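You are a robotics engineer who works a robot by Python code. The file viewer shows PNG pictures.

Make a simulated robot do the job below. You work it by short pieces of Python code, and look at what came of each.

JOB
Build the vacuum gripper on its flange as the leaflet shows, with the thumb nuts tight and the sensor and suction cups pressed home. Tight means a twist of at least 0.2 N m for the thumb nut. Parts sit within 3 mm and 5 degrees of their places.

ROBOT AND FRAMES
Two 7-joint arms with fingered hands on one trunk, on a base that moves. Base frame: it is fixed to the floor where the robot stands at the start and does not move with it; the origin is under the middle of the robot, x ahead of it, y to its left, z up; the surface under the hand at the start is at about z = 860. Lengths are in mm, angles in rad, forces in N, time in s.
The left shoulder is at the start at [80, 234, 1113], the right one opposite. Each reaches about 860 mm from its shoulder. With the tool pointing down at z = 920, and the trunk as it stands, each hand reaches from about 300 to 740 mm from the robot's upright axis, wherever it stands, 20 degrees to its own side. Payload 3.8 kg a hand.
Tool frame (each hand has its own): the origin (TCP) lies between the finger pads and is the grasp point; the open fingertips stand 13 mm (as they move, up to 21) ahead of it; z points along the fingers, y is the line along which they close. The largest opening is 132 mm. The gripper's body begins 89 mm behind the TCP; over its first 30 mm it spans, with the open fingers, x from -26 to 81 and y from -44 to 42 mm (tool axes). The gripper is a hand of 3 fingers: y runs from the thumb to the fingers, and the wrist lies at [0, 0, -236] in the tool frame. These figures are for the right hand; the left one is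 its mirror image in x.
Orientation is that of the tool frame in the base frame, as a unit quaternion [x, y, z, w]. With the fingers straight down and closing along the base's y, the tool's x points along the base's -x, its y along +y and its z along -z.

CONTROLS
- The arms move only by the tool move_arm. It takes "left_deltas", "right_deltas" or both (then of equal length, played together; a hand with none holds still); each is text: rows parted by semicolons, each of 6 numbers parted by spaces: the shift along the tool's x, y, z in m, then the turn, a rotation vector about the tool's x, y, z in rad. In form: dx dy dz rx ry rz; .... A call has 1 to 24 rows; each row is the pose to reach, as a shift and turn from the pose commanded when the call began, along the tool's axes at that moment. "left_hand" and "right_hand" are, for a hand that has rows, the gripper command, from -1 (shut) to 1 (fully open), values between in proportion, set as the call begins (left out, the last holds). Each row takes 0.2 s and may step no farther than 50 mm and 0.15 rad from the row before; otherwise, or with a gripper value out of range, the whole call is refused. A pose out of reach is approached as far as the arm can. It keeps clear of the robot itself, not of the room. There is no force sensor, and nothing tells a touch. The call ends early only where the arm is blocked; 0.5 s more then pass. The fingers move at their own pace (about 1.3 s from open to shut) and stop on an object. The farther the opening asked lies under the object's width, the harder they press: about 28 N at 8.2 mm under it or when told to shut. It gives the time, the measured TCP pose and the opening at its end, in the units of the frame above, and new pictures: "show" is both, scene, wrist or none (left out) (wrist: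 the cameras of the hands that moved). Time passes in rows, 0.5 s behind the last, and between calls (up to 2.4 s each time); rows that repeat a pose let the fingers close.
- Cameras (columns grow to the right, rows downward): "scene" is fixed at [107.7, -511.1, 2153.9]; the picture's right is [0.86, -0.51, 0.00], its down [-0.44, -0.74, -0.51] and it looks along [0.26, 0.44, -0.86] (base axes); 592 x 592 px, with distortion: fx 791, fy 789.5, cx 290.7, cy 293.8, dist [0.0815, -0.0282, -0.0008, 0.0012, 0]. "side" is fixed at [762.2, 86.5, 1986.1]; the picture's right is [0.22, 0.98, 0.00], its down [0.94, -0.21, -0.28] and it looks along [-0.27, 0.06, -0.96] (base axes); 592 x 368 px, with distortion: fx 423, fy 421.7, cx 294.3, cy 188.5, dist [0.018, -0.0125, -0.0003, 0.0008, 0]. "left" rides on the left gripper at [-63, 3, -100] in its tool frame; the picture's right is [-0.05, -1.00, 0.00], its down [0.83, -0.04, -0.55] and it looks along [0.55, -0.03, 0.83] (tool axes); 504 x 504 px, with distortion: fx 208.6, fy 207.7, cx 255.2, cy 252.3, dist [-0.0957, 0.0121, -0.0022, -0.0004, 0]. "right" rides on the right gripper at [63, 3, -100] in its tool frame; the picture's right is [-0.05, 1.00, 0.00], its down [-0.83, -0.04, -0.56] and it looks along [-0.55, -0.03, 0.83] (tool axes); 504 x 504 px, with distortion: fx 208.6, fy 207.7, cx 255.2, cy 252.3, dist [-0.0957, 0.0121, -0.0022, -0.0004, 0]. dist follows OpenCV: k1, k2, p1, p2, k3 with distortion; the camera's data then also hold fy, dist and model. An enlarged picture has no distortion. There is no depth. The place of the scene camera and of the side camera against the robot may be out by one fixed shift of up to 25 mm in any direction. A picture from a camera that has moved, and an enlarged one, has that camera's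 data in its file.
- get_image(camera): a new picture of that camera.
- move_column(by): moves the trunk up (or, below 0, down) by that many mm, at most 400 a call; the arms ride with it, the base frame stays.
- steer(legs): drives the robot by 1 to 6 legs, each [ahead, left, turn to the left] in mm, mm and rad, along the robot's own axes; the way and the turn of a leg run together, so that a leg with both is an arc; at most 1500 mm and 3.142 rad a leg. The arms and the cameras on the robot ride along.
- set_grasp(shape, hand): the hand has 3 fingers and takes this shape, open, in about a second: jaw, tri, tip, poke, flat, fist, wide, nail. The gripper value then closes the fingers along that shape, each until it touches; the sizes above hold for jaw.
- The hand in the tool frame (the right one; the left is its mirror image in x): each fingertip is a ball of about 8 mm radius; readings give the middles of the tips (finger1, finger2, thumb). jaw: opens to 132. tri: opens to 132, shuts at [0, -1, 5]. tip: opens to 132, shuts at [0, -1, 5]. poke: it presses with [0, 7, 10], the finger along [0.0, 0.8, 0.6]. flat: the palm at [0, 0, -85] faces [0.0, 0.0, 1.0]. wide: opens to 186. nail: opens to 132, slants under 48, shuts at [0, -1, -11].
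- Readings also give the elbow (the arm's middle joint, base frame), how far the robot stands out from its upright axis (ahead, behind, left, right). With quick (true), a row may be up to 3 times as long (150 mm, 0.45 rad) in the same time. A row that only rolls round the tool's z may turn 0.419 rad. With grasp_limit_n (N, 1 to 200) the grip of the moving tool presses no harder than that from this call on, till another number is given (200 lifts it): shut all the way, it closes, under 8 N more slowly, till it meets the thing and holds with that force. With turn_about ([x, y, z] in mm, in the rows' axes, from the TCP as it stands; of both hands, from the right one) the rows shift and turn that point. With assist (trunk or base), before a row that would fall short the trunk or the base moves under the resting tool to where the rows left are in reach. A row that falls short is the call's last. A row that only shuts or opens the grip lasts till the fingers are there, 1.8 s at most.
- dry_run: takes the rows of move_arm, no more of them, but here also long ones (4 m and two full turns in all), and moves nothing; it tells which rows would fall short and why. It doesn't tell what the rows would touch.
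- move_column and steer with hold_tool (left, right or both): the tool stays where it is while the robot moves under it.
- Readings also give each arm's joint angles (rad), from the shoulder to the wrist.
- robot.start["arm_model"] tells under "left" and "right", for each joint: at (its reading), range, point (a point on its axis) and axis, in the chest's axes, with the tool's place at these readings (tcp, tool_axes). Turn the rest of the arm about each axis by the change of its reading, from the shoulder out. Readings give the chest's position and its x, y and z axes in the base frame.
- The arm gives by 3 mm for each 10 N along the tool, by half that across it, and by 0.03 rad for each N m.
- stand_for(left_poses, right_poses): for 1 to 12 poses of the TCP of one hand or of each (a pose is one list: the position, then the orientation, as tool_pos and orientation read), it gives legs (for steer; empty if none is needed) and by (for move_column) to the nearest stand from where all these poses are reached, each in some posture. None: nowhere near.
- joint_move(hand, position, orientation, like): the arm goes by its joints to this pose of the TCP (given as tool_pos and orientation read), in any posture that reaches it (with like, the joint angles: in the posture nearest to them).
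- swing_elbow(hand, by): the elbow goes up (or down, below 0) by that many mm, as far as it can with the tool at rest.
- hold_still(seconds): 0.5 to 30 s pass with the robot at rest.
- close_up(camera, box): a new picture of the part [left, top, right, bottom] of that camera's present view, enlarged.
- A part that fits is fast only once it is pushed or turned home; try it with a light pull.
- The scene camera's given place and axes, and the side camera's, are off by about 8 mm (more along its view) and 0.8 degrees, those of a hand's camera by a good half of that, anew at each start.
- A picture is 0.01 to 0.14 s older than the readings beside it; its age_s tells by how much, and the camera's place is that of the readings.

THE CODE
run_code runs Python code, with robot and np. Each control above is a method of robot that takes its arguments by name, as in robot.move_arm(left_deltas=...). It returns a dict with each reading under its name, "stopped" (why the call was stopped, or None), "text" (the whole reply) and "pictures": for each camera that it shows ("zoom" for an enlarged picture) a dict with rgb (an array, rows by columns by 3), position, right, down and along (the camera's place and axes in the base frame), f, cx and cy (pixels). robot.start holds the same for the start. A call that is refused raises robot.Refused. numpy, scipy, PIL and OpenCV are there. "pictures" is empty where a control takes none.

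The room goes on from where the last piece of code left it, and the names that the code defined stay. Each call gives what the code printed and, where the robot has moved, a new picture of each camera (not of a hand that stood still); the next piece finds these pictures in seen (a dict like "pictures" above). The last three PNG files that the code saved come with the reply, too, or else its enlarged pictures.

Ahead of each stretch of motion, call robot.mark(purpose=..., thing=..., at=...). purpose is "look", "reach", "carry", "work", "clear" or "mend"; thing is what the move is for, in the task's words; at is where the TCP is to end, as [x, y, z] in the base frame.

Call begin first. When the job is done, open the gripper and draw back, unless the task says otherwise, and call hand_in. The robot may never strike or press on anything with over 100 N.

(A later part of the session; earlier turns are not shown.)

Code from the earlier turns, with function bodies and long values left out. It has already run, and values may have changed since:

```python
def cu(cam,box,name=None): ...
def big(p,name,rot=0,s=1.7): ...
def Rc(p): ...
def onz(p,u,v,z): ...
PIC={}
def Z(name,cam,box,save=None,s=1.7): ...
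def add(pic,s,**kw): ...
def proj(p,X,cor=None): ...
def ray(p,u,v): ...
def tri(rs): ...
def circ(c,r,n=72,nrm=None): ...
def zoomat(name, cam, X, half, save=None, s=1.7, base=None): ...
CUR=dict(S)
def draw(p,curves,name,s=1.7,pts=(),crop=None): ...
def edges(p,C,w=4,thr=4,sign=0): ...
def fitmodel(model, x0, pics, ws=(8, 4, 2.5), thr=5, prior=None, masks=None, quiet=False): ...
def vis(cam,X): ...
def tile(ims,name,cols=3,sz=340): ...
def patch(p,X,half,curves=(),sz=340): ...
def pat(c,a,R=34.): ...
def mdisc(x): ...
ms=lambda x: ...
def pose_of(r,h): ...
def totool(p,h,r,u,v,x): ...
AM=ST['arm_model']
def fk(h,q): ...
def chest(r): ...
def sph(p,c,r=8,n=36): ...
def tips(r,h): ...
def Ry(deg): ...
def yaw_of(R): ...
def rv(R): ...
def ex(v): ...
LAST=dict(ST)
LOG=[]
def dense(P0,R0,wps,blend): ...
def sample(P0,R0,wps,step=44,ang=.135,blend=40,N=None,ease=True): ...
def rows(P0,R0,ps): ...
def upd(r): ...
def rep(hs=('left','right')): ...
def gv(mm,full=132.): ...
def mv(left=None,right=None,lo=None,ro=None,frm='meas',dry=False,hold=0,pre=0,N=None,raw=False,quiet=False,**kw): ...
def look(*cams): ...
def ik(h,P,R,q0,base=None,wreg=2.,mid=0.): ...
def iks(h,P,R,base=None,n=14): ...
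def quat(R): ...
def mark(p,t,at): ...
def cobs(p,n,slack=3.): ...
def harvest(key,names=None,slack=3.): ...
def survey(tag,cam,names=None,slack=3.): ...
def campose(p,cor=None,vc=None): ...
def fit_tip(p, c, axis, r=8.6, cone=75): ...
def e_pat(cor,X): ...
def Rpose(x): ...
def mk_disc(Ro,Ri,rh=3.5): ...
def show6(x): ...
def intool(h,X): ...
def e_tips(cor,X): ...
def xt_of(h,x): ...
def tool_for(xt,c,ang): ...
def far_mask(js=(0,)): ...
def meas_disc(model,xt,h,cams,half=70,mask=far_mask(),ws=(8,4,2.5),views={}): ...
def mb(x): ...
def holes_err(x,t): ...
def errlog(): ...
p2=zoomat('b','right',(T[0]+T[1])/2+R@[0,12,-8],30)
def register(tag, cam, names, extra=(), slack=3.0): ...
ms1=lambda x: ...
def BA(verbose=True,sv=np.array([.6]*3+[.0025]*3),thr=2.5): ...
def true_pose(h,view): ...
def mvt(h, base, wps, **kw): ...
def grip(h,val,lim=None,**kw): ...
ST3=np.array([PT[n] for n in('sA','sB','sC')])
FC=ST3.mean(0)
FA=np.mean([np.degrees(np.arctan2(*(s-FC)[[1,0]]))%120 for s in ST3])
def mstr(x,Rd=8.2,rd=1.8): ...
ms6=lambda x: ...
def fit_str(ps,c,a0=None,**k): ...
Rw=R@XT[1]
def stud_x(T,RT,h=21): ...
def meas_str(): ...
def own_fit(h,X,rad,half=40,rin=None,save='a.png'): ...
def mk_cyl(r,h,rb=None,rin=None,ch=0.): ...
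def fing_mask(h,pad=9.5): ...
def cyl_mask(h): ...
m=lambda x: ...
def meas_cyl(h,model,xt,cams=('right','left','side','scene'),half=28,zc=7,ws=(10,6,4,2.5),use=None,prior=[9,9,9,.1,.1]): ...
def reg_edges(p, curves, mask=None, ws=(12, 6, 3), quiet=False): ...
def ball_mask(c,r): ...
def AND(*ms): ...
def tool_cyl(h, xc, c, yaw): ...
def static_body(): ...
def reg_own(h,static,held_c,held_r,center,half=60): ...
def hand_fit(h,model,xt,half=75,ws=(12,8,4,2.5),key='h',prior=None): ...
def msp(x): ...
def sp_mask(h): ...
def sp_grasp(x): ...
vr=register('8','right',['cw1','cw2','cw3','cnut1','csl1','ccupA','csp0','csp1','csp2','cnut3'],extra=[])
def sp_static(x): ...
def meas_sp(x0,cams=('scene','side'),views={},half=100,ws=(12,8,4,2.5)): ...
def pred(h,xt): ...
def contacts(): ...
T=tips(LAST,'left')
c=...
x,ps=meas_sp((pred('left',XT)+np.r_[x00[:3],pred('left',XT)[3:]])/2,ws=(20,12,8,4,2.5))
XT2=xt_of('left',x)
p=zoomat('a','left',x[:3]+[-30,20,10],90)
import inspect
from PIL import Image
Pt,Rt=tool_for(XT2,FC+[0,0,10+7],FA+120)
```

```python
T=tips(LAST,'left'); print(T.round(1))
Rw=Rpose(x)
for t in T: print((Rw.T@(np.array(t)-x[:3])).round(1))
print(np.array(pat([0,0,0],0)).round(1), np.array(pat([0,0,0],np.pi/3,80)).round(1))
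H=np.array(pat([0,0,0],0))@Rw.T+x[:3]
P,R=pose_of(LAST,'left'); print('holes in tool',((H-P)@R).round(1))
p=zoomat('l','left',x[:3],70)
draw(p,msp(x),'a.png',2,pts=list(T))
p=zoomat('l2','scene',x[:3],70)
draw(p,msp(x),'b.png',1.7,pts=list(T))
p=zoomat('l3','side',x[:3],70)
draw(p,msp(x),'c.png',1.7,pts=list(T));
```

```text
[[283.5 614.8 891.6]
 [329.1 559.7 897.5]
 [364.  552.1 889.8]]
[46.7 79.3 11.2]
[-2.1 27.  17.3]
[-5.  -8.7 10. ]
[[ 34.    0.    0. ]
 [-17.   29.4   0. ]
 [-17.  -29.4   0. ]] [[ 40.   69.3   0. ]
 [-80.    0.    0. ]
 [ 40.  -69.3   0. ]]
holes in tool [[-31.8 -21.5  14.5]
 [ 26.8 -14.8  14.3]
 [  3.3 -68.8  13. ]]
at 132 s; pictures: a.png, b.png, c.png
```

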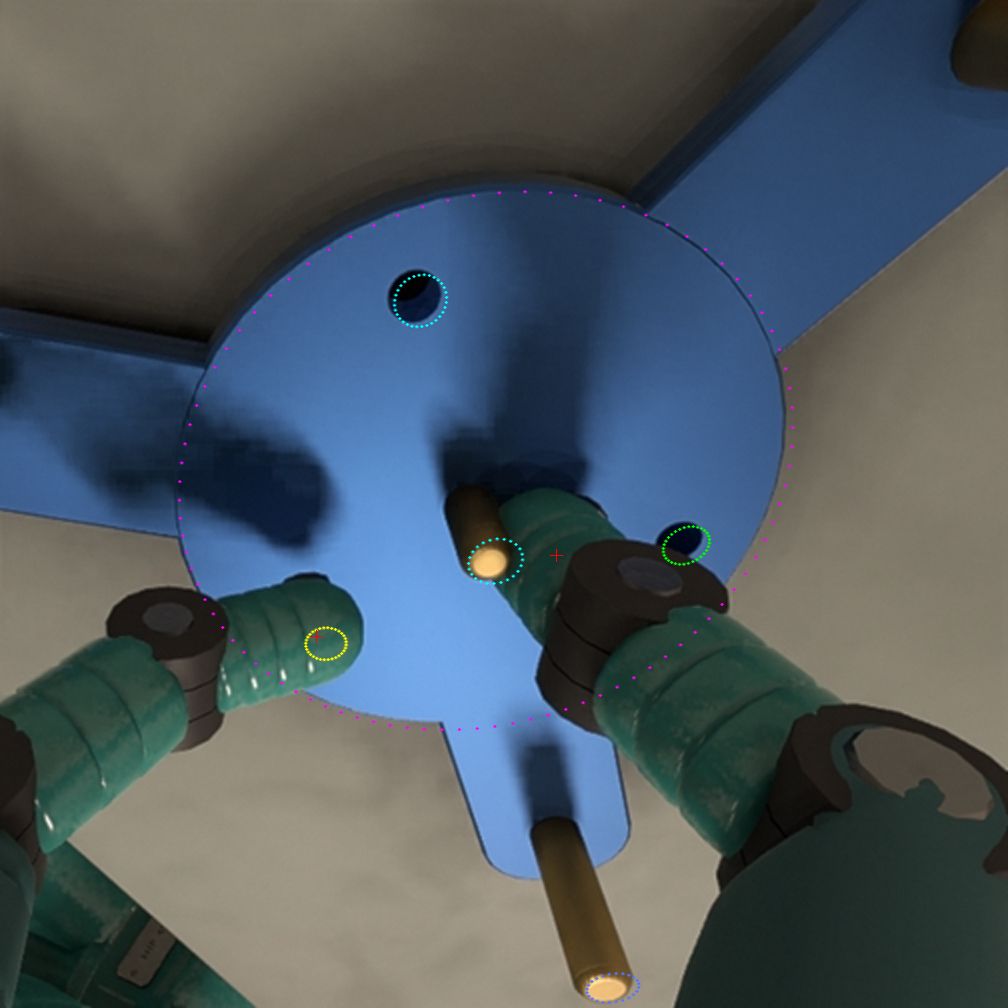

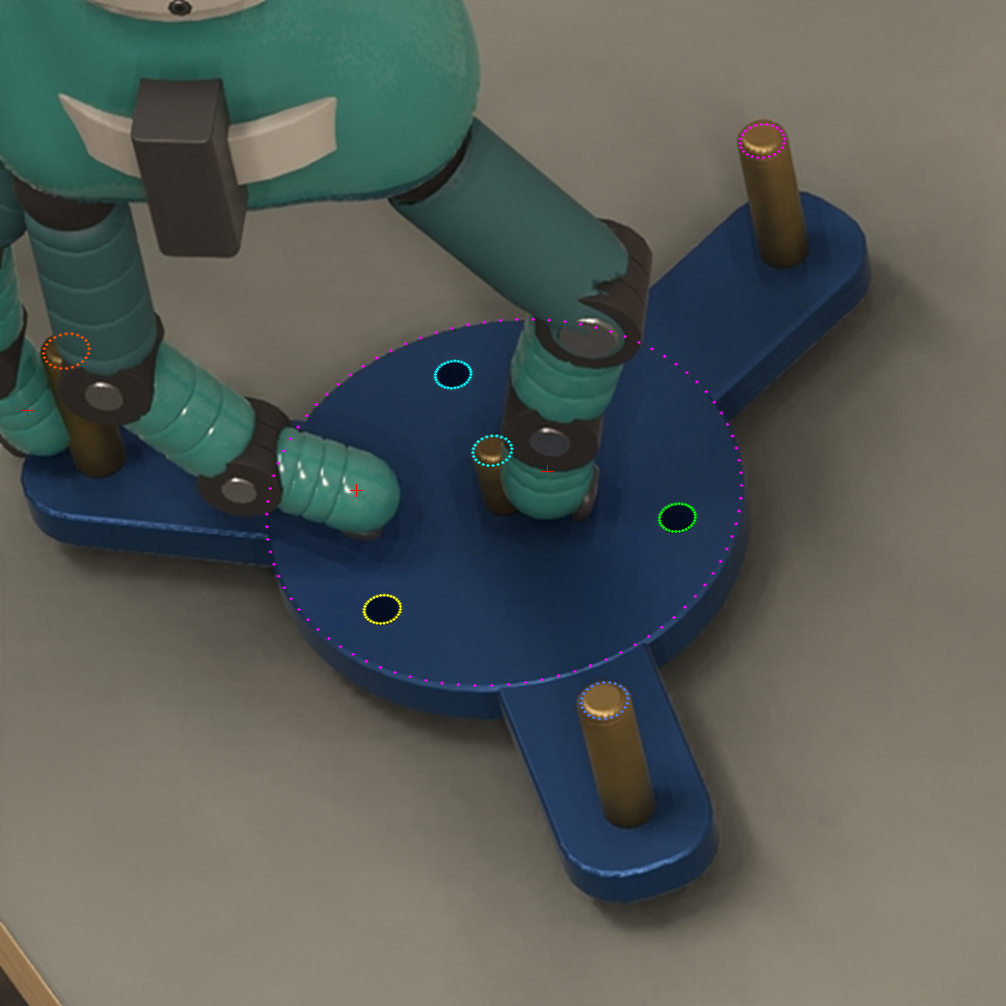

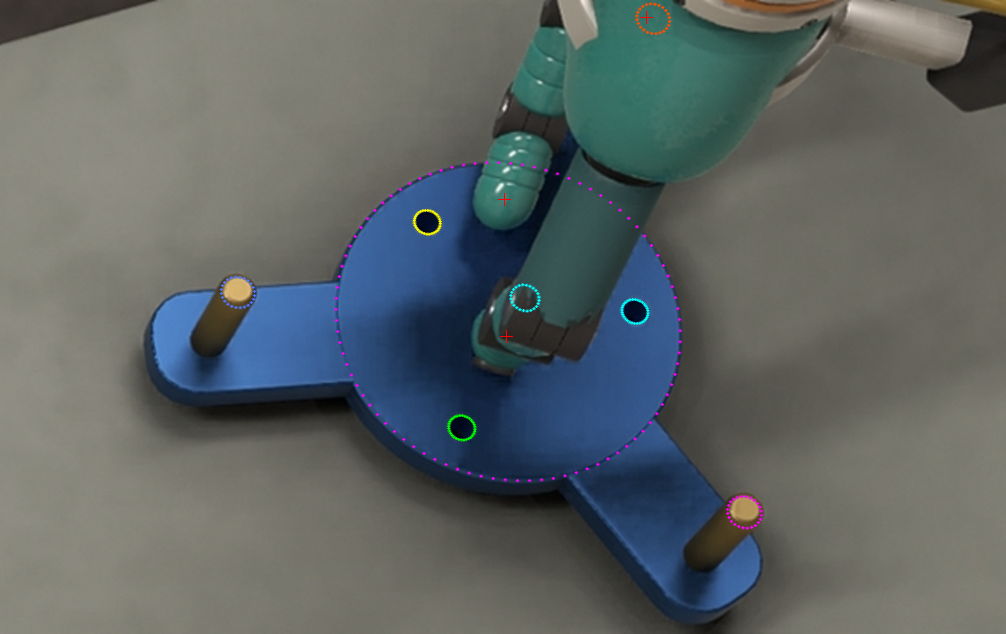

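```python
Pt,Rt=tool_for(XT2,FC+[0,0,10+8],FA+120)
P0,R0=pose_of(LAST,'left')
def Rint(Ra,Rb,u): return ex(u*rv(Rb@Ra.T))@Ra
wps=[(P0+[2,-4,50],Rint(R0,Rt,.03)),([368,385,1048],Rint(R0,Rt,.55)),([400,215,1047],Rint(R0,Rt,.97)),(Pt,Rt)]
mv(left=wps,dry=True,N=22,blend=50)
mark('carry','blue spider',Pt)
r=mv(left=wps,N=22,blend=50)
print(LAST['left_fingertips'])
x,ps=meas_sp(pred('left',XT2),cams=('scene','side','right'),views={'right':vr})
print(holes_err(x,10)); print(xt_of('left',x))
for q,n in zip(ps,'abc'): draw(q,msp(x),n+'.png',1.6,pts=ST3)
```

```text
22 rows: every row is in reach
left fingertips at the last pose, as now bent (base frame): [[346.0, 169.0, 1031.0], [416.0, 159.0, 1038.0], [447.0, 178.0, 1030.0]]
left [ 403.2  169.2 1035.2] yaw 191.54 tilt [-1.34  0.35] open 0.2 jaw q [ 2.34  0.8  -1.39  1.92 -1.09  1.51  1.82]
t 136.7 stopped None
[[-12.3, 1.7, 3.3], [11.4, 1.0, 4.5], [-1.2, -1.5, 2.8]]
   n 105 med 0.65 c [ 436.23  174.09 1021.58] ang 124.60 tilt [ 4.01 -4.92]
[[-1.09 -2.99 10.59]
 [-0.76 -2.22  7.8 ]
 [-1.31 -2.13  4.12]]
(array([  1.9511238 , -33.62548825,  12.87277853]), array([[-0.91979523,  0.3902902 ,  0.04062373],
       [ 0.3922828 ,  0.91206693,  0.11936546],
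       [ 0.0095356 ,  0.12572777, -0.99201895]]))
at 137 s; pictures: scene, left, side, a.png, b.png, c.png
```

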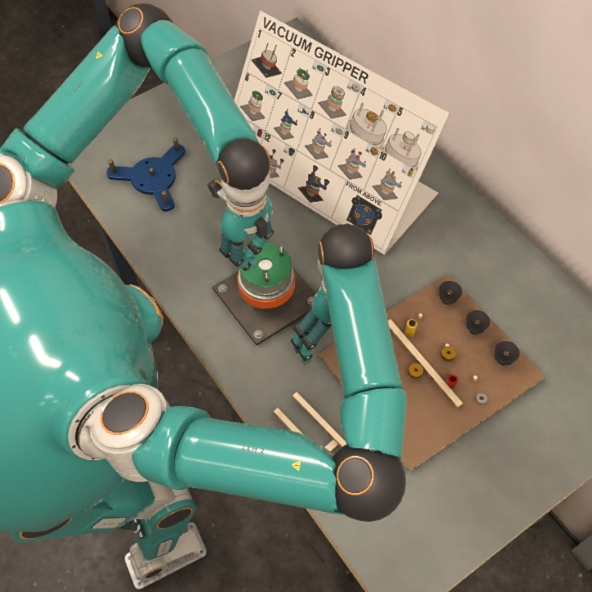

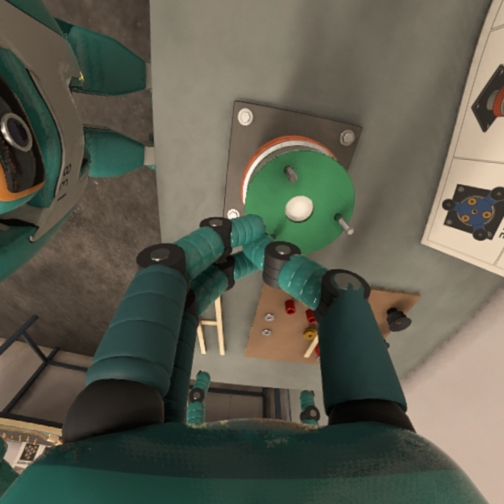

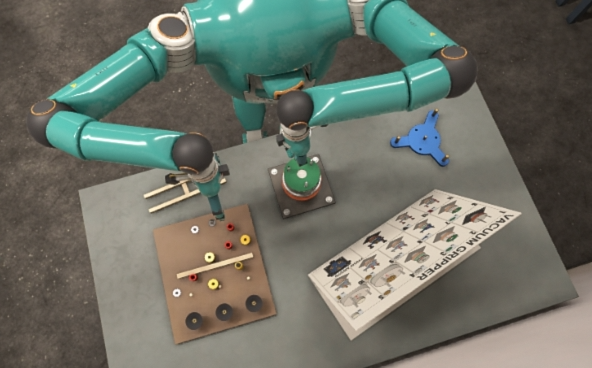

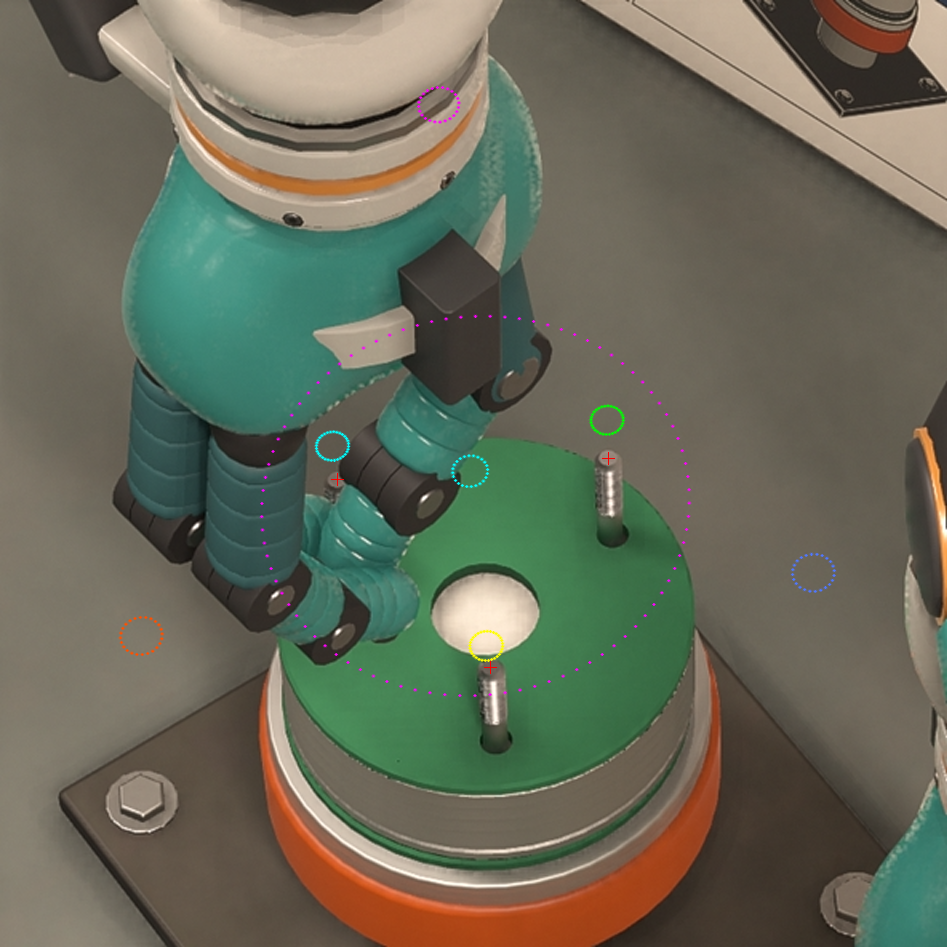

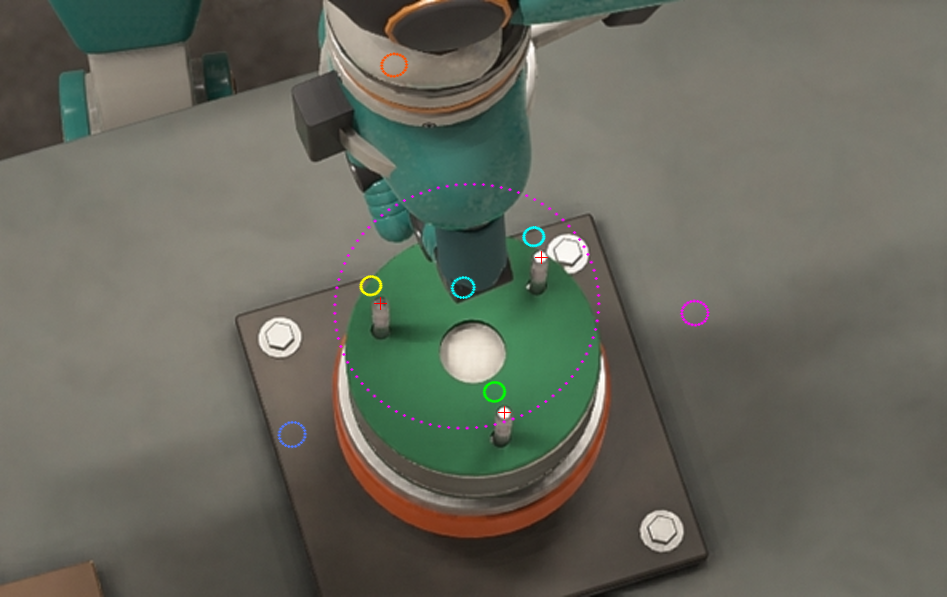

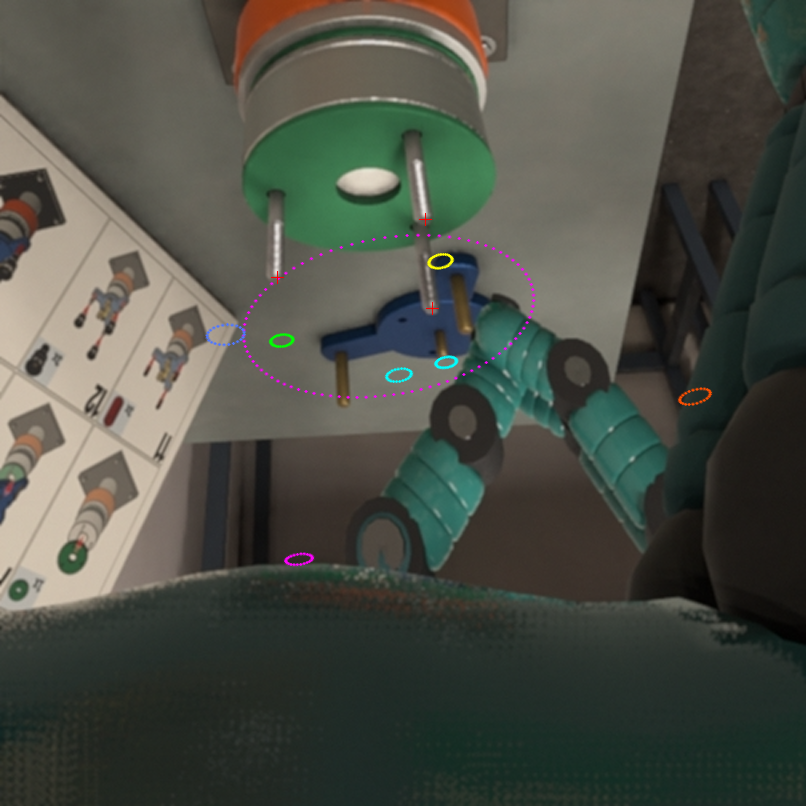

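```python
for a,r in LOG[-26:]:
    h='left' if 'left_deltas' in a else 'right'
    P,R=pose_of(r,h)
    print(round(r['time'],1) if 'time' in r else '',h,len(a[h+'_deltas'].split(';')),'cmd',a.get(h+'_hand'),P.round(1),round(yaw_of(R),1),r[h+'_shape'],r[h+'_opening'] if h+'_opening' in r else '',r[h+'_fingertips'],r['stopped'])
print([k for k in LAST.keys()])
look()
c=onz(CUR['scene'],[153,176],871); print(c)
p=zoomat('l2','scene',c,115); Image.fromarray(p['rgb']).resize((1000,1000),Image.LANCZOS).save('a.png')
p2=zoomat('l3','side',c,115); big(p2,'b.png',0,1.7)
```

```text
right 5 cmd 0.5757575757575757 [ 393.2 -195.6  875.4] 186.8 jaw 101.1 [[11.9, 57.5, 5.9], [-12.2, 57.8, 5.6], [0.2, -59.0, 4.9]] None
 right 1 cmd 0.2727272727272727 [ 393.2 -195.6  875.3] 186.8 jaw 82.8 [[12.1, 48.9, 4.9], [-11.9, 49.9, 5.0], [-0.4, -53.5, 3.9]] None
 right 3 cmd None [ 393.8 -194.4  901.6] 186.8 jaw 83.0 [[12.1, 48.9, 4.9], [-11.9, 49.9, 5.0], [-0.3, -54.0, 3.9]] None
 right 15 cmd None [ 438.6  177.4 1009.4] 179.8 jaw 83.4 [[12.1, 48.9, 4.9], [-11.9, 49.9, 5.0], [-0.3, -54.0, 3.9]] None
 right 1 cmd None [ 435.5  176.9 1007. ] 179.7 jaw 83.4 [[12.1, 48.9, 4.9], [-11.9, 49.9, 5.0], [-0.3, -54.0, 3.9]] None
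 right 3 cmd None [437.1 175.9 995.7] 179.7 jaw 83.4 [[12.1, 48.9, 4.9], [-11.9, 49.9, 5.0], [-0.3, -54.0, 3.9]] None
 right 2 cmd None [436.2 176.2 982.9] 179.7 jaw 83.4 [[12.1, 48.9, 4.9], [-11.9, 49.9, 5.0], [-0.3, -54.0, 3.9]] None
 right 9 cmd 0.696969696969697 [ 455.4  -30.5 1034.4] 180.4 jaw 109.3 [[11.9, 63.5, 5.3], [-12.3, 64.4, 4.8], [0.3, -65.4, 4.5]] None
 left 8 cmd 0.606060606060606 [328.2 569.8 925.4] 150.5 jaw 104.4 [[-11.6, 61.0, 4.3], [12.7, 61.5, 4.6], [-0.6, -62.1, 5.0]] None
 left 6 cmd None [326.2 573.1 884.1] 150.9 jaw 104.4 [[-11.6, 61.0, 4.3], [12.7, 61.5, 4.6], [-0.6, -62.1, 5.0]] None
 left 4 cmd 0.1515151515151516 [325.  574.4 882.9] 150.9 jaw 75.5 [[-11.9, 48.9, 4.7], [12.2, 39.2, 5.3], [-0.2, -51.6, 4.9]] None
 left 3 cmd None [326.7 573.8 896.4] 151.1 jaw 75.8 [[-12.2, 47.2, 5.2], [11.8, 41.2, 4.6], [-0.8, -51.0, 3.7]] None
 left 4 cmd 0.5454545454545454 [328.4 571.2 882.8] 150.9 jaw 99.7 [[-12.2, 59.5, 4.9], [12.4, 59.2, 4.5], [0.7, -60.3, 4.0]] None
 left 1 cmd None [328.2 571.2 882.8] 150.9 jaw 99.9 [[-12.2, 59.5, 4.9], [12.4, 59.2, 4.5], [0.7, -60.3, 4.0]] None
 left 1 cmd -1 [328.3 570.5 883.5] 151.2 jaw 85.7 [[-12.0, 52.2, 4.4], [12.0, 46.5, 5.0], [-0.2, -54.6, 3.8]] None
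 left 7 cmd -1 [328.4 570.2 884. ] 150.9 jaw 68.4 [[-12.0, 52.2, 4.4], [11.6, 20.4, 4.4], [0.9, -52.3, 3.8]] None
 left 3 cmd None [328.6 570.8 892.2] 150.9 jaw 60.8 [[-12.0, 52.2, 4.4], [12.3, 6.6, 4.4], [0.9, -52.3, 3.8]] None
 left 6 cmd -1 [331.4 569.1 889.1] 150.9 jaw 52.3 [[-12.0, 54.7, 4.0], [12.3, -15.9, -5.4], [0.2, -43.2, 3.4]] None
 left 6 cmd 0.5454545454545454 [328.1 571.2 884.5] 151.1 jaw 106.7 [[-12.0, 66.1, 4.3], [11.4, 57.8, 4.8], [-0.4, -59.5, 4.1]] None
 left 2 cmd None [327.9 575.2 884.6] 149.2 jaw 102.9 [[-11.6, 58.9, 5.0], [11.6, 59.2, 5.2], [-0.3, -60.9, 3.8]] None
 left 1 cmd None [326.9 572.6 884.1] 149.3 jaw 102.8 [[-11.6, 58.9, 5.0], [11.6, 59.2, 5.2], [-0.3, -60.9, 3.8]] None
 left 1 cmd None [327.1 572.3 883.9] 149.3 jaw 102.1 [[-11.6, 58.9, 5.0], [11.6, 59.2, 5.2], [-0.3, -60.9, 3.8]] None
 left 1 cmd None [326.  574.7 884.1] 149.1 jaw 102.0 [[-11.6, 58.9, 5.0], [11.6, 59.2, 5.2], [0.1, -60.3, 4.1]] None
 left 18 cmd -1 [325.9 575.2 883.9] 149.2 jaw 56.4 [[-11.9, 54.2, 5.5], [12.4, -9.5, -2.6], [0.5, -44.8, 3.7]] None
 left 3 cmd None [326.  575.5 895. ] 149.1 jaw 55.8 [[-11.9, 56.5, 5.3], [12.0, -10.7, -2.8], [0.5, -44.8, 3.7]] None
 left 22 cmd None [ 403.2  169.2 1035.2] 191.5 jaw 0.2 [[-12.3, 1.7, 3.3], [11.4, 1.0, 4.5], [-1.2, -1.5, 2.8]] None
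['stopped', 'text', 'clock', 'left_tool_pos', 'left_orientation', 'left_opening', 'left_shape', 'left_fingertips', 'left_joint angles', 'left_elbow', 'right_tool_pos', 'right_orientation', 'right_opening', 'right_shape', 'right_fingertips', 'right_joint angles', 'right_elbow', 'trunk travel left (down, up)', 'robot x, y, heading', 'stands out', 'chest position', 'chest axes', 'arm_model', "left joints allow a turn about the tool's z of", "right joints allow a turn about the tool's z of"]
Traceback (most recent call last):
  File "code102", line 7, in <module>
    c=onz(CUR['scene'],[153,176],871); print(c)
TypeError: onz() missing 1 required positional argument: 'z'
at 137 s; pictures: none, as the robot has not moved
```

```python
c=onz(CUR['scene'],153,176,871); print(c)
c=np.array(c).ravel()
p=zoomat('l2','scene',c,115); Image.fromarray(p['rgb']).resize((1000,1000),Image.LANCZOS).save('a.png')
p2=zoomat('l3','side',c,115); big(p2,'b.png',0,1.7)
print(robot.start['text'][:3000])
```

```text
[373.20883884 539.18371925 871.        ]
clock: 0.0
left_tool_pos: [591.8, 142.9, 987.6]
left_orientation: [0.0, 1.0, 0.0, 0.0]
left_opening: 132.0
left_shape: jaw
left_fingertips: [[-12.4, 73.8, 4.9], [12.6, 74.0, 4.7], [0.1, -75.5, 3.7]]
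left_joint angles: [2.15, 0.922, -1.454, 1.29, -1.299, 1.621, -0.735]
left_elbow: [367.5, 345.6, 1202.1]
right_tool_pos: [309.4, -204.3, 1241.1]
right_orientation: [0.0, 1.0, 0.0, 0.001]
right_opening: 131.7
right_shape: jaw
right_fingertips: [[11.8, 74.2, 4.8], [-12.3, 74.5, 4.4], [0.3, -74.6, 3.6]]
right_joint angles: [0.36, 2.56, 0.815, 1.662, -0.48, 1.864, 2.417]
right_elbow: [116.8, -404.4, 1367.4]
trunk travel left (down, up): [-400.0, 82.0]
robot x, y, heading: [0.1, 1.8, 0.001]
stands out: [679.0, 280.0, 417.0, 483.0]
chest position: [34.1, 0.5, 1101.1]
chest axes: [[0.9148, 0.0, -0.4039], [0.0, 1.0, 0.0], [0.4039, 0.0, 0.9148]]
at 137 s; pictures: a.png, b.png
```

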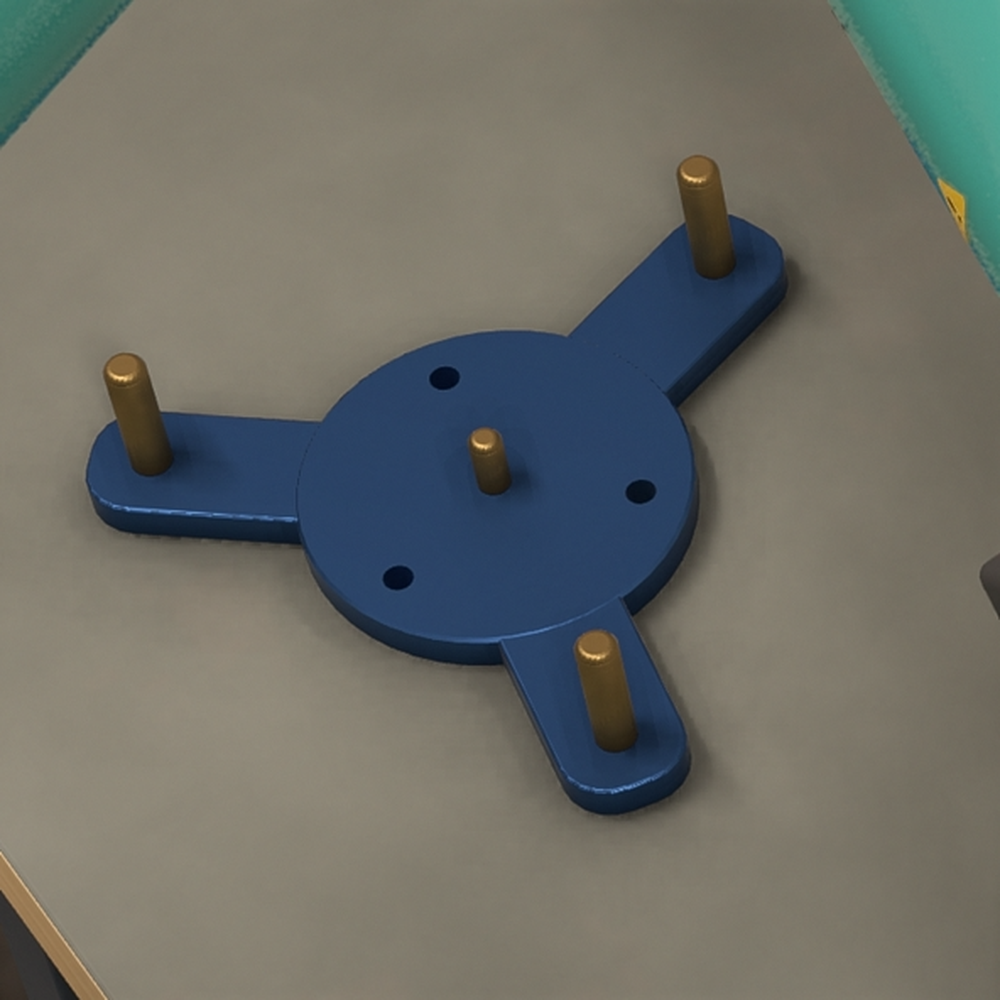

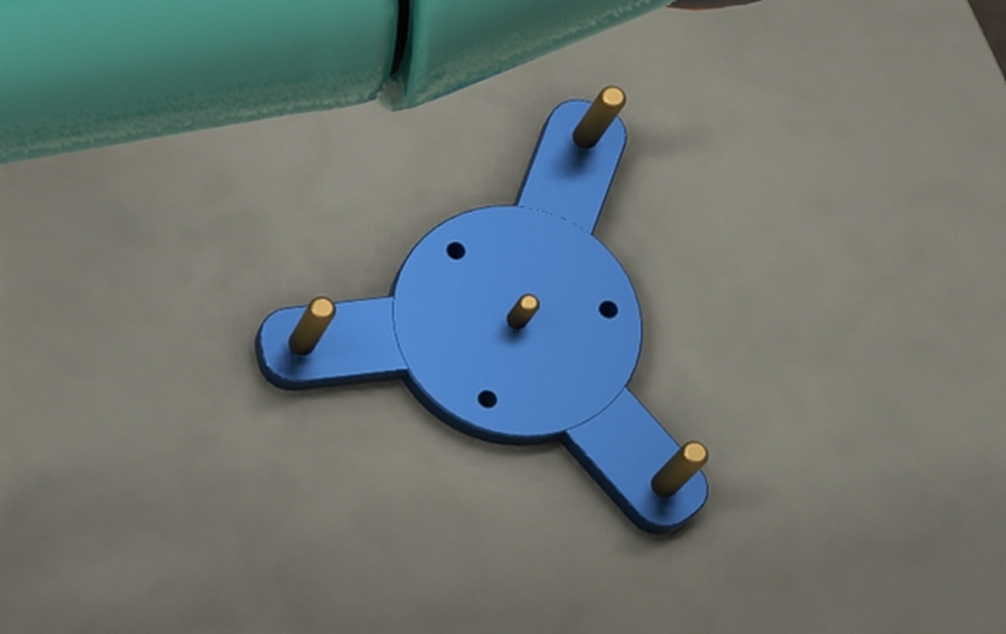

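```python
nm=lambda p,j,C: (((campose(p)[0]-C)*(C-C.mean(0))).sum(1)<0)&((abs((np.arange(90)*4)%120-60)>24) if j==0 else True) if (j==0 or j>3) else np.ones(len(C),bool)
c=onz(p,492*p['rgb'].shape[1]/1000,486*p['rgb'].shape[0]/1000,871); print(c)
xs=fitmodel(msp,np.r_[c,np.radians(84),0,0],[p,p2],ws=(14,8,4,2.5),masks=nm); show6(xs)
draw(p,msp(xs),'a.png',1.7); draw(p2,msp(xs),'b.png',1.7)
for a,r in LOG:
    for h in('left','right'):
        if h+'_deltas' in a and r[h+'_shape']=='nail':
            P,R=pose_of(r,h)
            print(r['clock'],h,len(a[h+'_deltas'].split(';')),'cmd',a.get(h+'_hand') and round(a.get(h+'_hand'),2),P.round(1),round(yaw_of(R),1),r[h+'_opening'],r[h+'_fingertips'],r['stopped'])
```

```text
[373.48023651 543.48643487 871.        ]
   n 313 med 0.28 c [374.43 544.52 871.04] ang 85.10 tilt [-0.39  0.36]
54.1 right 13 cmd -0.36 [ 574.4 -168.   910.2] 265.0 40.0 [[11.7, 29.4, -10.3], [-11.5, 29.2, -9.6], [0.4, -29.9, -11.8]] None
55.6 right 6 cmd -0.41 [ 578.3 -168.4  868.1] 283.0 39.4 [[12.1, 27.7, -11.3], [-12.5, 27.4, -10.2], [-0.5, -28.8, -12.6]] None
56.9 right 1 cmd -1 [ 578.4 -168.3  868.5] 283.0 20.6 [[12.2, 13.6, -11.0], [-11.6, 18.3, -11.2], [0.8, -23.2, -11.8]] None
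57.9 right 3 cmd None [ 578.2 -168.   888. ] 283.0 19.4 [[12.3, 15.4, -11.3], [-11.4, 17.9, -11.3], [0.1, -20.9, -12.3]] None
61.3 right 15 cmd None [ 440.3  176.1 1009.6] 241.9 18.2 [[12.2, 14.3, -11.7], [-12.6, 17.3, -10.0], [-0.1, -21.2, -10.5]] None
63.4 right 8 cmd None [440.4 175.9 975.3] 239.7 18.2 [[12.2, 14.3, -11.7], [-12.6, 17.3, -10.0], [-0.1, -21.2, -10.5]] None
64.1 right 2 cmd None [440.2 175.2 970.8] 239.7 18.2 [[12.2, 14.3, -11.7], [-12.6, 17.3, -10.0], [-0.1, -21.2, -10.5]] None
65.5 right 1 cmd -0.39 [440.3 175.2 971.1] 239.7 38.6 [[12.0, 27.8, -12.0], [-11.6, 28.2, -10.9], [-0.2, -30.2, -10.8]] None
69.2 right 16 cmd None [ 523.  -205.3  893.1] 241.9 38.9 [[12.0, 27.8, -12.0], [-11.6, 28.2, -10.9], [-0.2, -30.2, -10.8]] None
70.3 right 3 cmd None [ 522.3 -207.   872.1] 242.5 38.9 [[12.0, 27.8, -12.0], [-11.6, 28.2, -10.9], [-0.2, -30.2, -10.8]] None
71.8 right 1 cmd -1 [ 522.4 -207.2  872.6] 242.3 20.4 [[12.6, 16.9, -11.1], [-11.5, 17.0, -11.0], [-0.2, -21.9, -11.5]] None
72.6 right 2 cmd None [ 522.7 -205.1  888.9] 242.5 19.7 [[12.6, 16.9, -11.1], [-11.4, 17.9, -9.6], [-0.2, -21.9, -11.5]] None
75.8 right 14 cmd None [ 440.6  174.9 1011.9] 244.6 0.0 [[11.7, 3.5, -11.2], [-12.8, 4.0, -9.9], [0.2, -7.7, -11.9]] None
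78.5 right 11 cmd -0.38 [455.9  79.6 890.2] 195.1 38.2 [[12.5, 27.9, -11.5], [-11.7, 28.5, -11.7], [0.5, -30.5, -12.3]] None
79.4 right 3 cmd None [457.2  79.1 858. ] 195.1 38.2 [[12.5, 27.9, -11.5], [-11.7, 28.5, -11.7], [0.5, -30.5, -12.3]] None
80.7 right 1 cmd -1 [456.8  79.  858.5] 195.1 20.9 [[12.2, 17.2, -9.7], [-12.1, 18.2, -10.4], [-0.4, -22.9, -11.1]] None
82.1 right 5 cmd None [456.5  77.4 883.5] 195.1 20.7 [[11.3, 17.9, -11.4], [-12.1, 18.2, -10.4], [-0.4, -22.9, -11.1]] None
84.9 right 12 cmd None [ 440.   176.2 1008.3] 243.9 20.7 [[11.3, 15.4, -10.6], [-12.1, 18.2, -10.4], [-0.4, -22.9, -11.1]] None
86.6 right 7 cmd None [438.4 177.1 972. ] 241.7 20.7 [[11.3, 15.4, -10.6], [-12.1, 18.2, -10.4], [-0.4, -22.9, -11.1]] None
87.3 right 2 cmd None [438.8 176.4 967.6] 241.7 20.7 [[11.3, 15.4, -10.6], [-12.1, 18.2, -10.4], [-0.4, -22.9, -11.1]] None
89.0 right 1 cmd -0.39 [438.6 176.1 968. ] 241.8 44.3 [[11.2, 31.9, -10.5], [-11.3, 31.1, -10.8], [0.3, -30.0, -12.4]] None
92.4 right 15 cmd None [ 395.2 -193.4  904.6] 187.1 40.8 [[12.6, 28.5, -9.4], [-12.2, 29.0, -11.7], [0.3, -30.0, -12.4]] None
at 137 s; pictures: a.png, b.png
```

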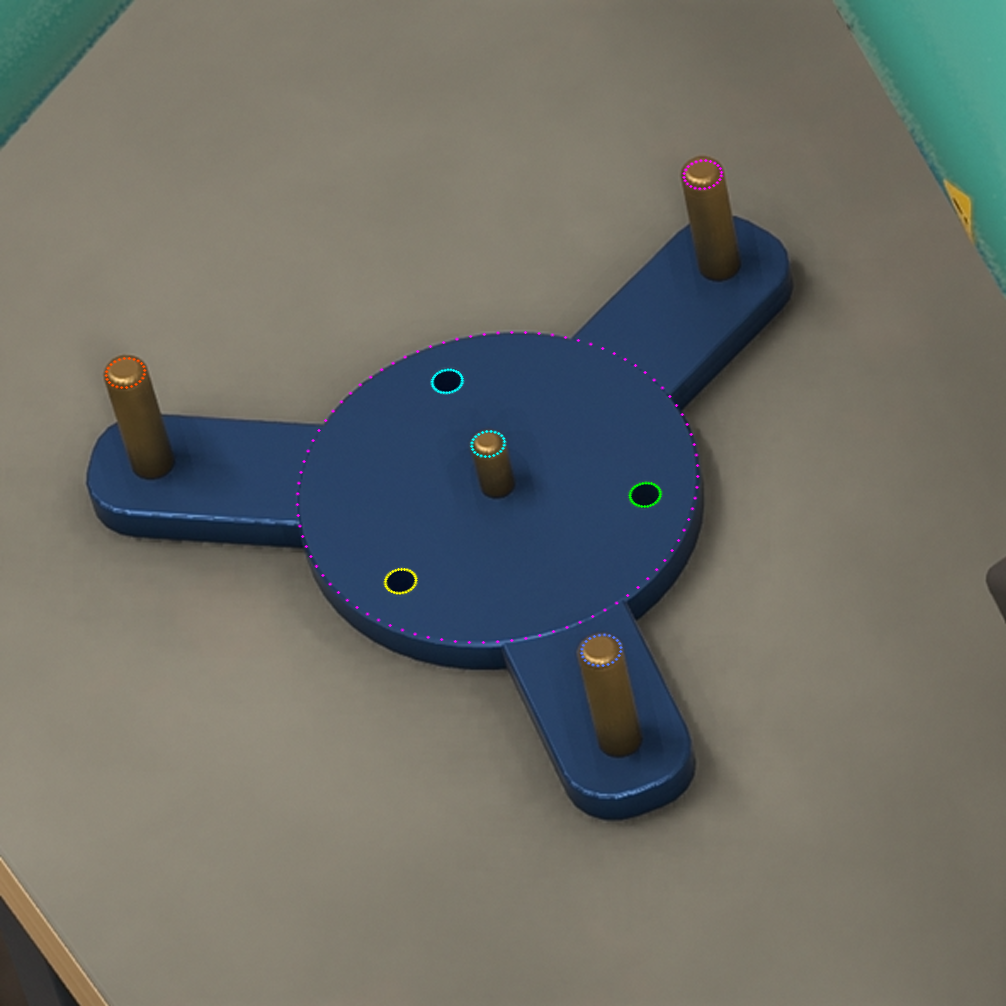

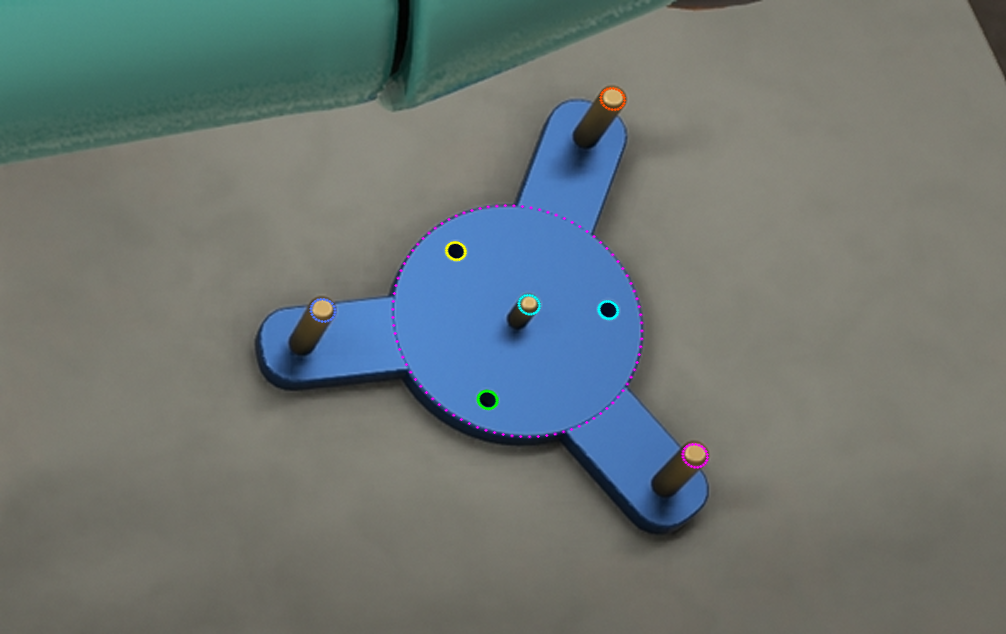

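```python
look()
T=tips(LAST,'left'); TR=tips(LAST,'right'); ims=[]
for cam,X in[('right',T[1]),('scene',T[1]),('left',T[0]),('right',TR[0]),('right',TR[2]),('scene',TR[1]),('left',TR[0]),('left',TR[2]),('side',TR[2])]:
    q=zoomat('a',cam,X,25); ims.append(patch(q,X,24,[sph(q,X,8)],400))
tile(ims,'a.png',3,400)
print([k for k in PIC.keys()][-80:])
```

```text
['mside', 'nleft', 'nside', 'nscene', '4rightcnut1', 'h', '5rightcnut1', '5rightcnut3', '5rightcw1', '5rightcw2', '5rightcw3', '5rightcsl1', '5rightcstrn', '5rightcg10', '5rightcg11', '5rightccupA', '5rightcgk', '5rightcsp0', '5rightcsp1', '5rightcsp2', '0sidecgk', '2leftcgk', '0scenecgk', 'R5f', 'S6b', 'D6b', '6leftcbody', '6leftcbody0', '6leftcbody1', '6leftcbody2', '6leftcsp0', '6leftcsp1', '6leftcsp2', '6leftcgk', '6rightcnut1', '6rightcw1', '6rightcw2', '6rightcw3', '6rightcsl1', '6rightcstrn', '6rightcgk', '6rightccupA', '6rightcsp0', '6rightcsp1', '6rightcsp2', '0scenecsp2', 'mscene', '0sidecbore', '0scenecbore', '7leftcbore', '7leftcg1', '7leftcg10', '7leftcg11', '7leftcfilt', '7leftcw1', '7leftcstrn', '7rightcstrn', '7rightcw3', '7rightcnut2', '7rightcnut3', '7rightcsl3', '7rightcw2', '7rightcw1', '7rightcnut1', '7rightcg1', 'own', 'reg', '8rightcw1', '8rightcw2', '8rightcw3', '8rightcnut1', '8rightcsl1', '8rightccupA', '8rightcsp0', '8rightcsp1', '8rightcsp2', '8rightcnut3', 'l', 'l2', 'l3']
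at 137 s; pictures: a.png
```

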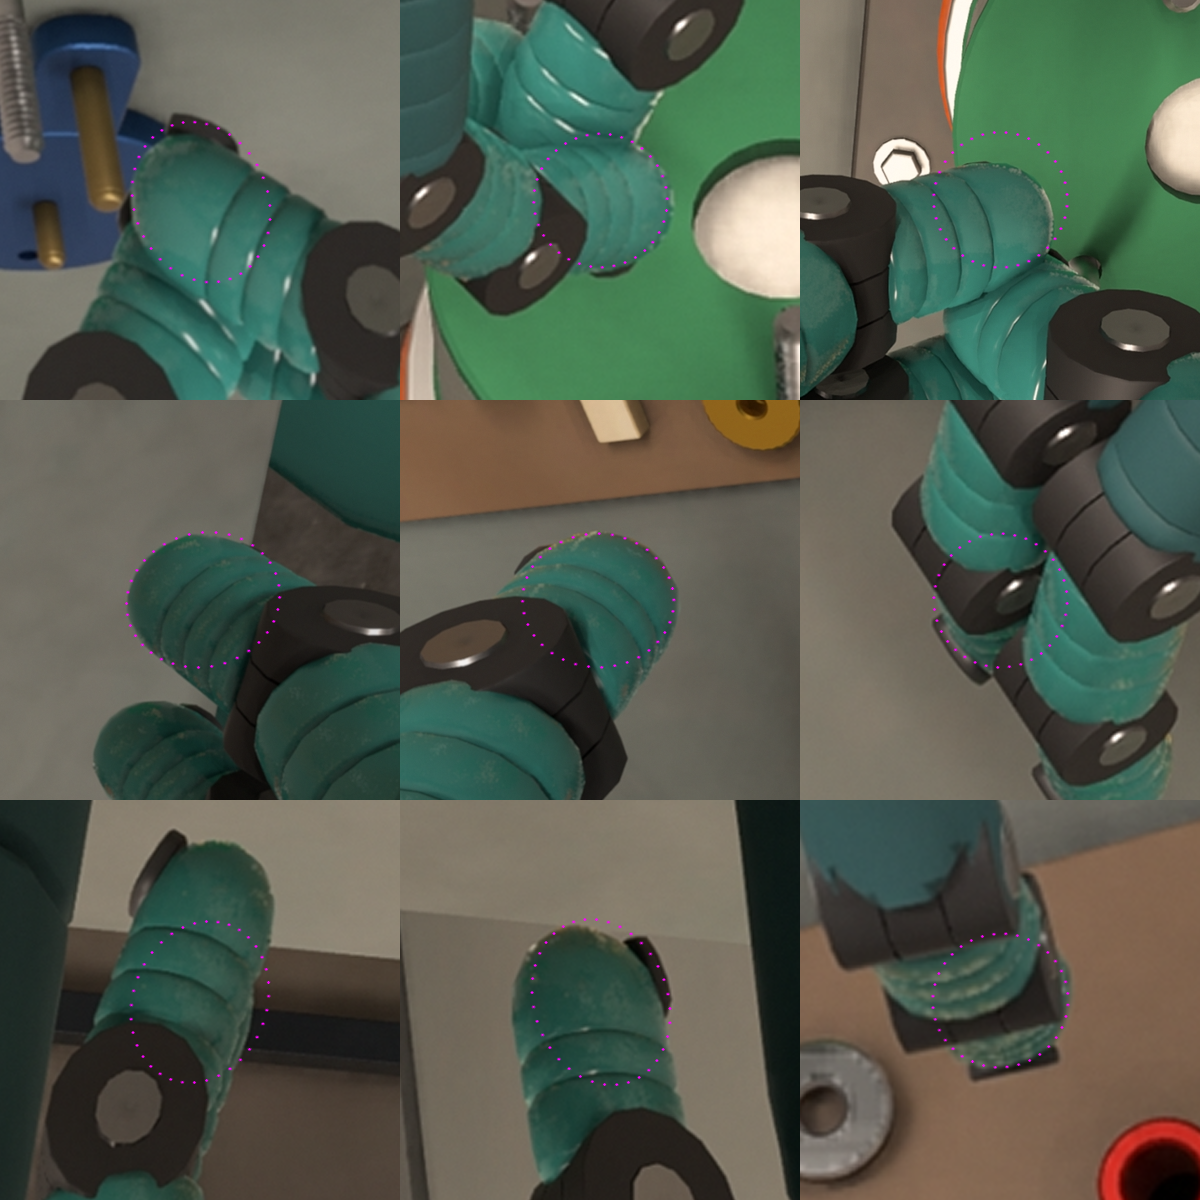

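```python
look('scene','side')
pe=zoomat('e1','scene',np.array([300,540,861.]),170); big(pe,'a.png',0,1.7)
pe2=zoomat('e2','side',np.array([300,540,861.]),170); big(pe2,'b.png',0,1.7)
print(LAST['left_joint angles'],LAST['stands out'],LAST['chest position'],LAST['chest axes'])
```

```text
[2.339, 0.799, -1.386, 1.923, -1.087, 1.513, 1.817] [494.0, 280.0, 346.0, 529.0] [67.7, 171.8, 1114.6] [[0.9281, 0.0014, -0.3724], [-0.0015, 1.0, -0.0001], [0.3724, 0.0006, 0.9281]]
at 137 s; pictures: a.png, b.png
```

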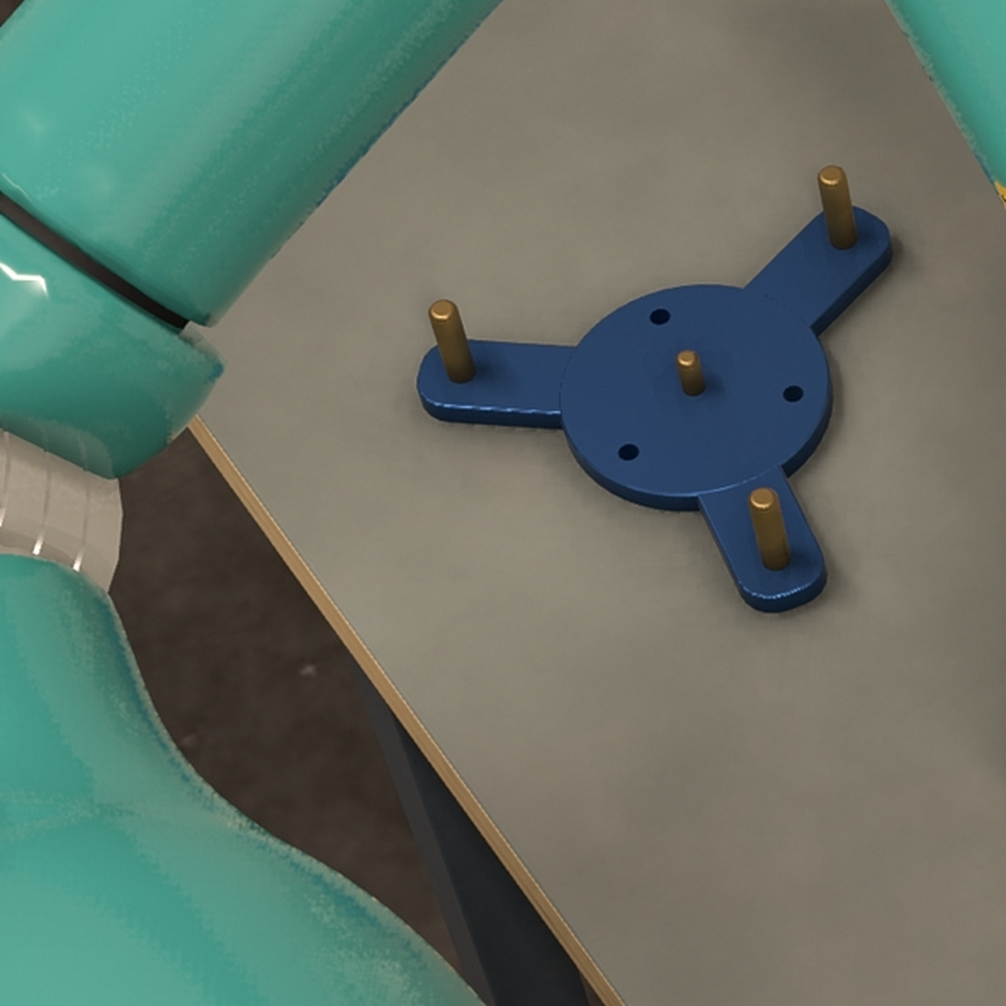

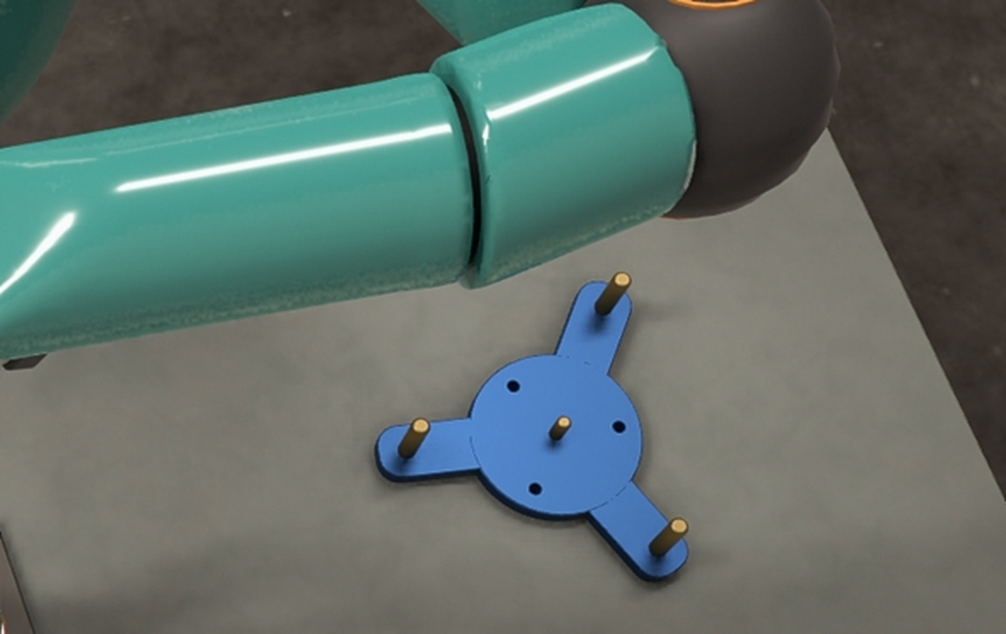

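```python
E=[]
im=pe['rgb'].astype(float)
for v in range(260,585,25):
    u0=(203+(v*1.7-420)*(624-203)/580)/1.7
    row=im[v,int(u0)-6:int(u0)+7]; d=(row[:,0]-row[:,2]); k=np.argmax(-(np.diff(d)))
    E.append(onz(pe,int(u0)-6+k+.5,v,861))
E=np.array(E); print(E.round(1)); ke=np.polyfit(E[:,1],E[:,0],1); print(ke,np.degrees(np.arctan(ke[0])))
print('corner',onz(CUR['scene'],43,143,861))
q0=np.array(LAST['left_joint angles'])
for P,y in[([392,553,876],205),([300,530,876],190),([285,520,876],180),([290,500,876],180),([450,160,1040],125),([447,195,1040],245)]:
    q,e,el,m=ik('left',P,Ry(y),np.array([1.78,2.15,-1.6,2.42,-1.45,1.28,1.0]) if P[1]>300 else q0); print(P,y,q.round(2),round(e,1),el.round(),round(m,2))
print(AM['left']['range'])
```

```text
[[226.7 612.4 861. ]
 [228.8 590.3 861. ]
 [230.8 568.3 861. ]
 [232.8 546.7 861. ]
 [235.2 524.9 861. ]
 [236.7 504.  861. ]
 [239.1 482.8 861. ]
 [241.  462.1 861. ]
 [242.9 441.6 861. ]
 [244.8 421.3 861. ]
 [246.6 401.3 861. ]
 [248.9 381.2 861. ]
 [250.3 361.8 861. ]]
[ -0.09493979 284.81622566] -5.423393425260063
corner [213.01946692 742.29576901 861.        ]
[392, 553, 876] 205 [ 1.78  1.93 -1.6   2.28 -1.47  1.24  1.15] 0.0 [ 160.  716. 1207.] 0.24
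[300, 530, 876] 190 [ 2.85  2.34 -2.57  2.51 -1.67  1.6   0.94] 11.8 [  77.  724. 1107.] 0.0
[285, 520, 876] 180 [ 2.86  2.36 -2.57  2.51 -1.65  1.62  0.76] 25.9 [  74.  723. 1103.] 0.0
[290, 500, 876] 180 [ 2.77  2.13 -2.57  2.51 -1.59  1.42  0.86] 31.5 [ 114.  726. 1162.] 0.0
[450, 160, 1040] 125 [ 2.23  0.74 -1.28  1.76 -1.2   1.64  0.57] 0.0 [ 411.  455. 1245.] 0.37
[447, 195, 1040] 245 [ 2.42  0.88 -1.54  1.85 -1.06  1.46  2.56] 0.0 [ 379.  486. 1296.] 0.44
[[-1.15192, 2.96706], [-0.40143, 2.56563], [-2.56563, 2.56563], [0.03491, 2.51327], [-2.86234, 2.86234], [-2.00713, 2.00713], [-3.00197, 3.00197]]
at 137 s; pictures: none, as the robot has not moved
```

```python
def Rtilt(yaw,t): return Ry(yaw)@ex([np.radians(t),0,0])
Rg=Rtilt(85.1,7); print('tool y',Rg[:,1].round(3),'z',Rg[:,2].round(3))
e=np.array([np.cos(xs[3]),np.sin(xs[3]),0])
mid=np.r_[xs[:2],873]-20.6*e
Pg=mid+13*Rg[:,2]; print(Pg)
Ph=Pg+[0,0,30]
mark('mend','blue spider',Ph)
upd(robot.set_grasp(shape='wide',hand='left')); print(LAST['left_fingertips'],LAST['left_opening'])
P0,R0=pose_of(LAST,'left')
wps=[([395,300,1040],Rint(R0,Rg,.4)),(Ph+[0,0,55],Rg),(Ph,Rg)]
mv(left=wps,dry=True)
```

```text
tool y [ 0.085  0.989 -0.122] z [-0.01  -0.121 -0.993]
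[372.53652663 522.41706598 860.09690003]
[[-11.8, 94.8, -7.3], [12.3, 93.2, -5.2], [0.0, -95.2, -9.5]] 147.0
17 rows: every row is in reach
left fingertips at the last pose, as now bent (base frame): [[391.0, 622.0, 888.0], [367.0, 624.0, 887.0], [363.0, 423.0, 916.0]]
at 138 s; pictures: scene, left, side
```

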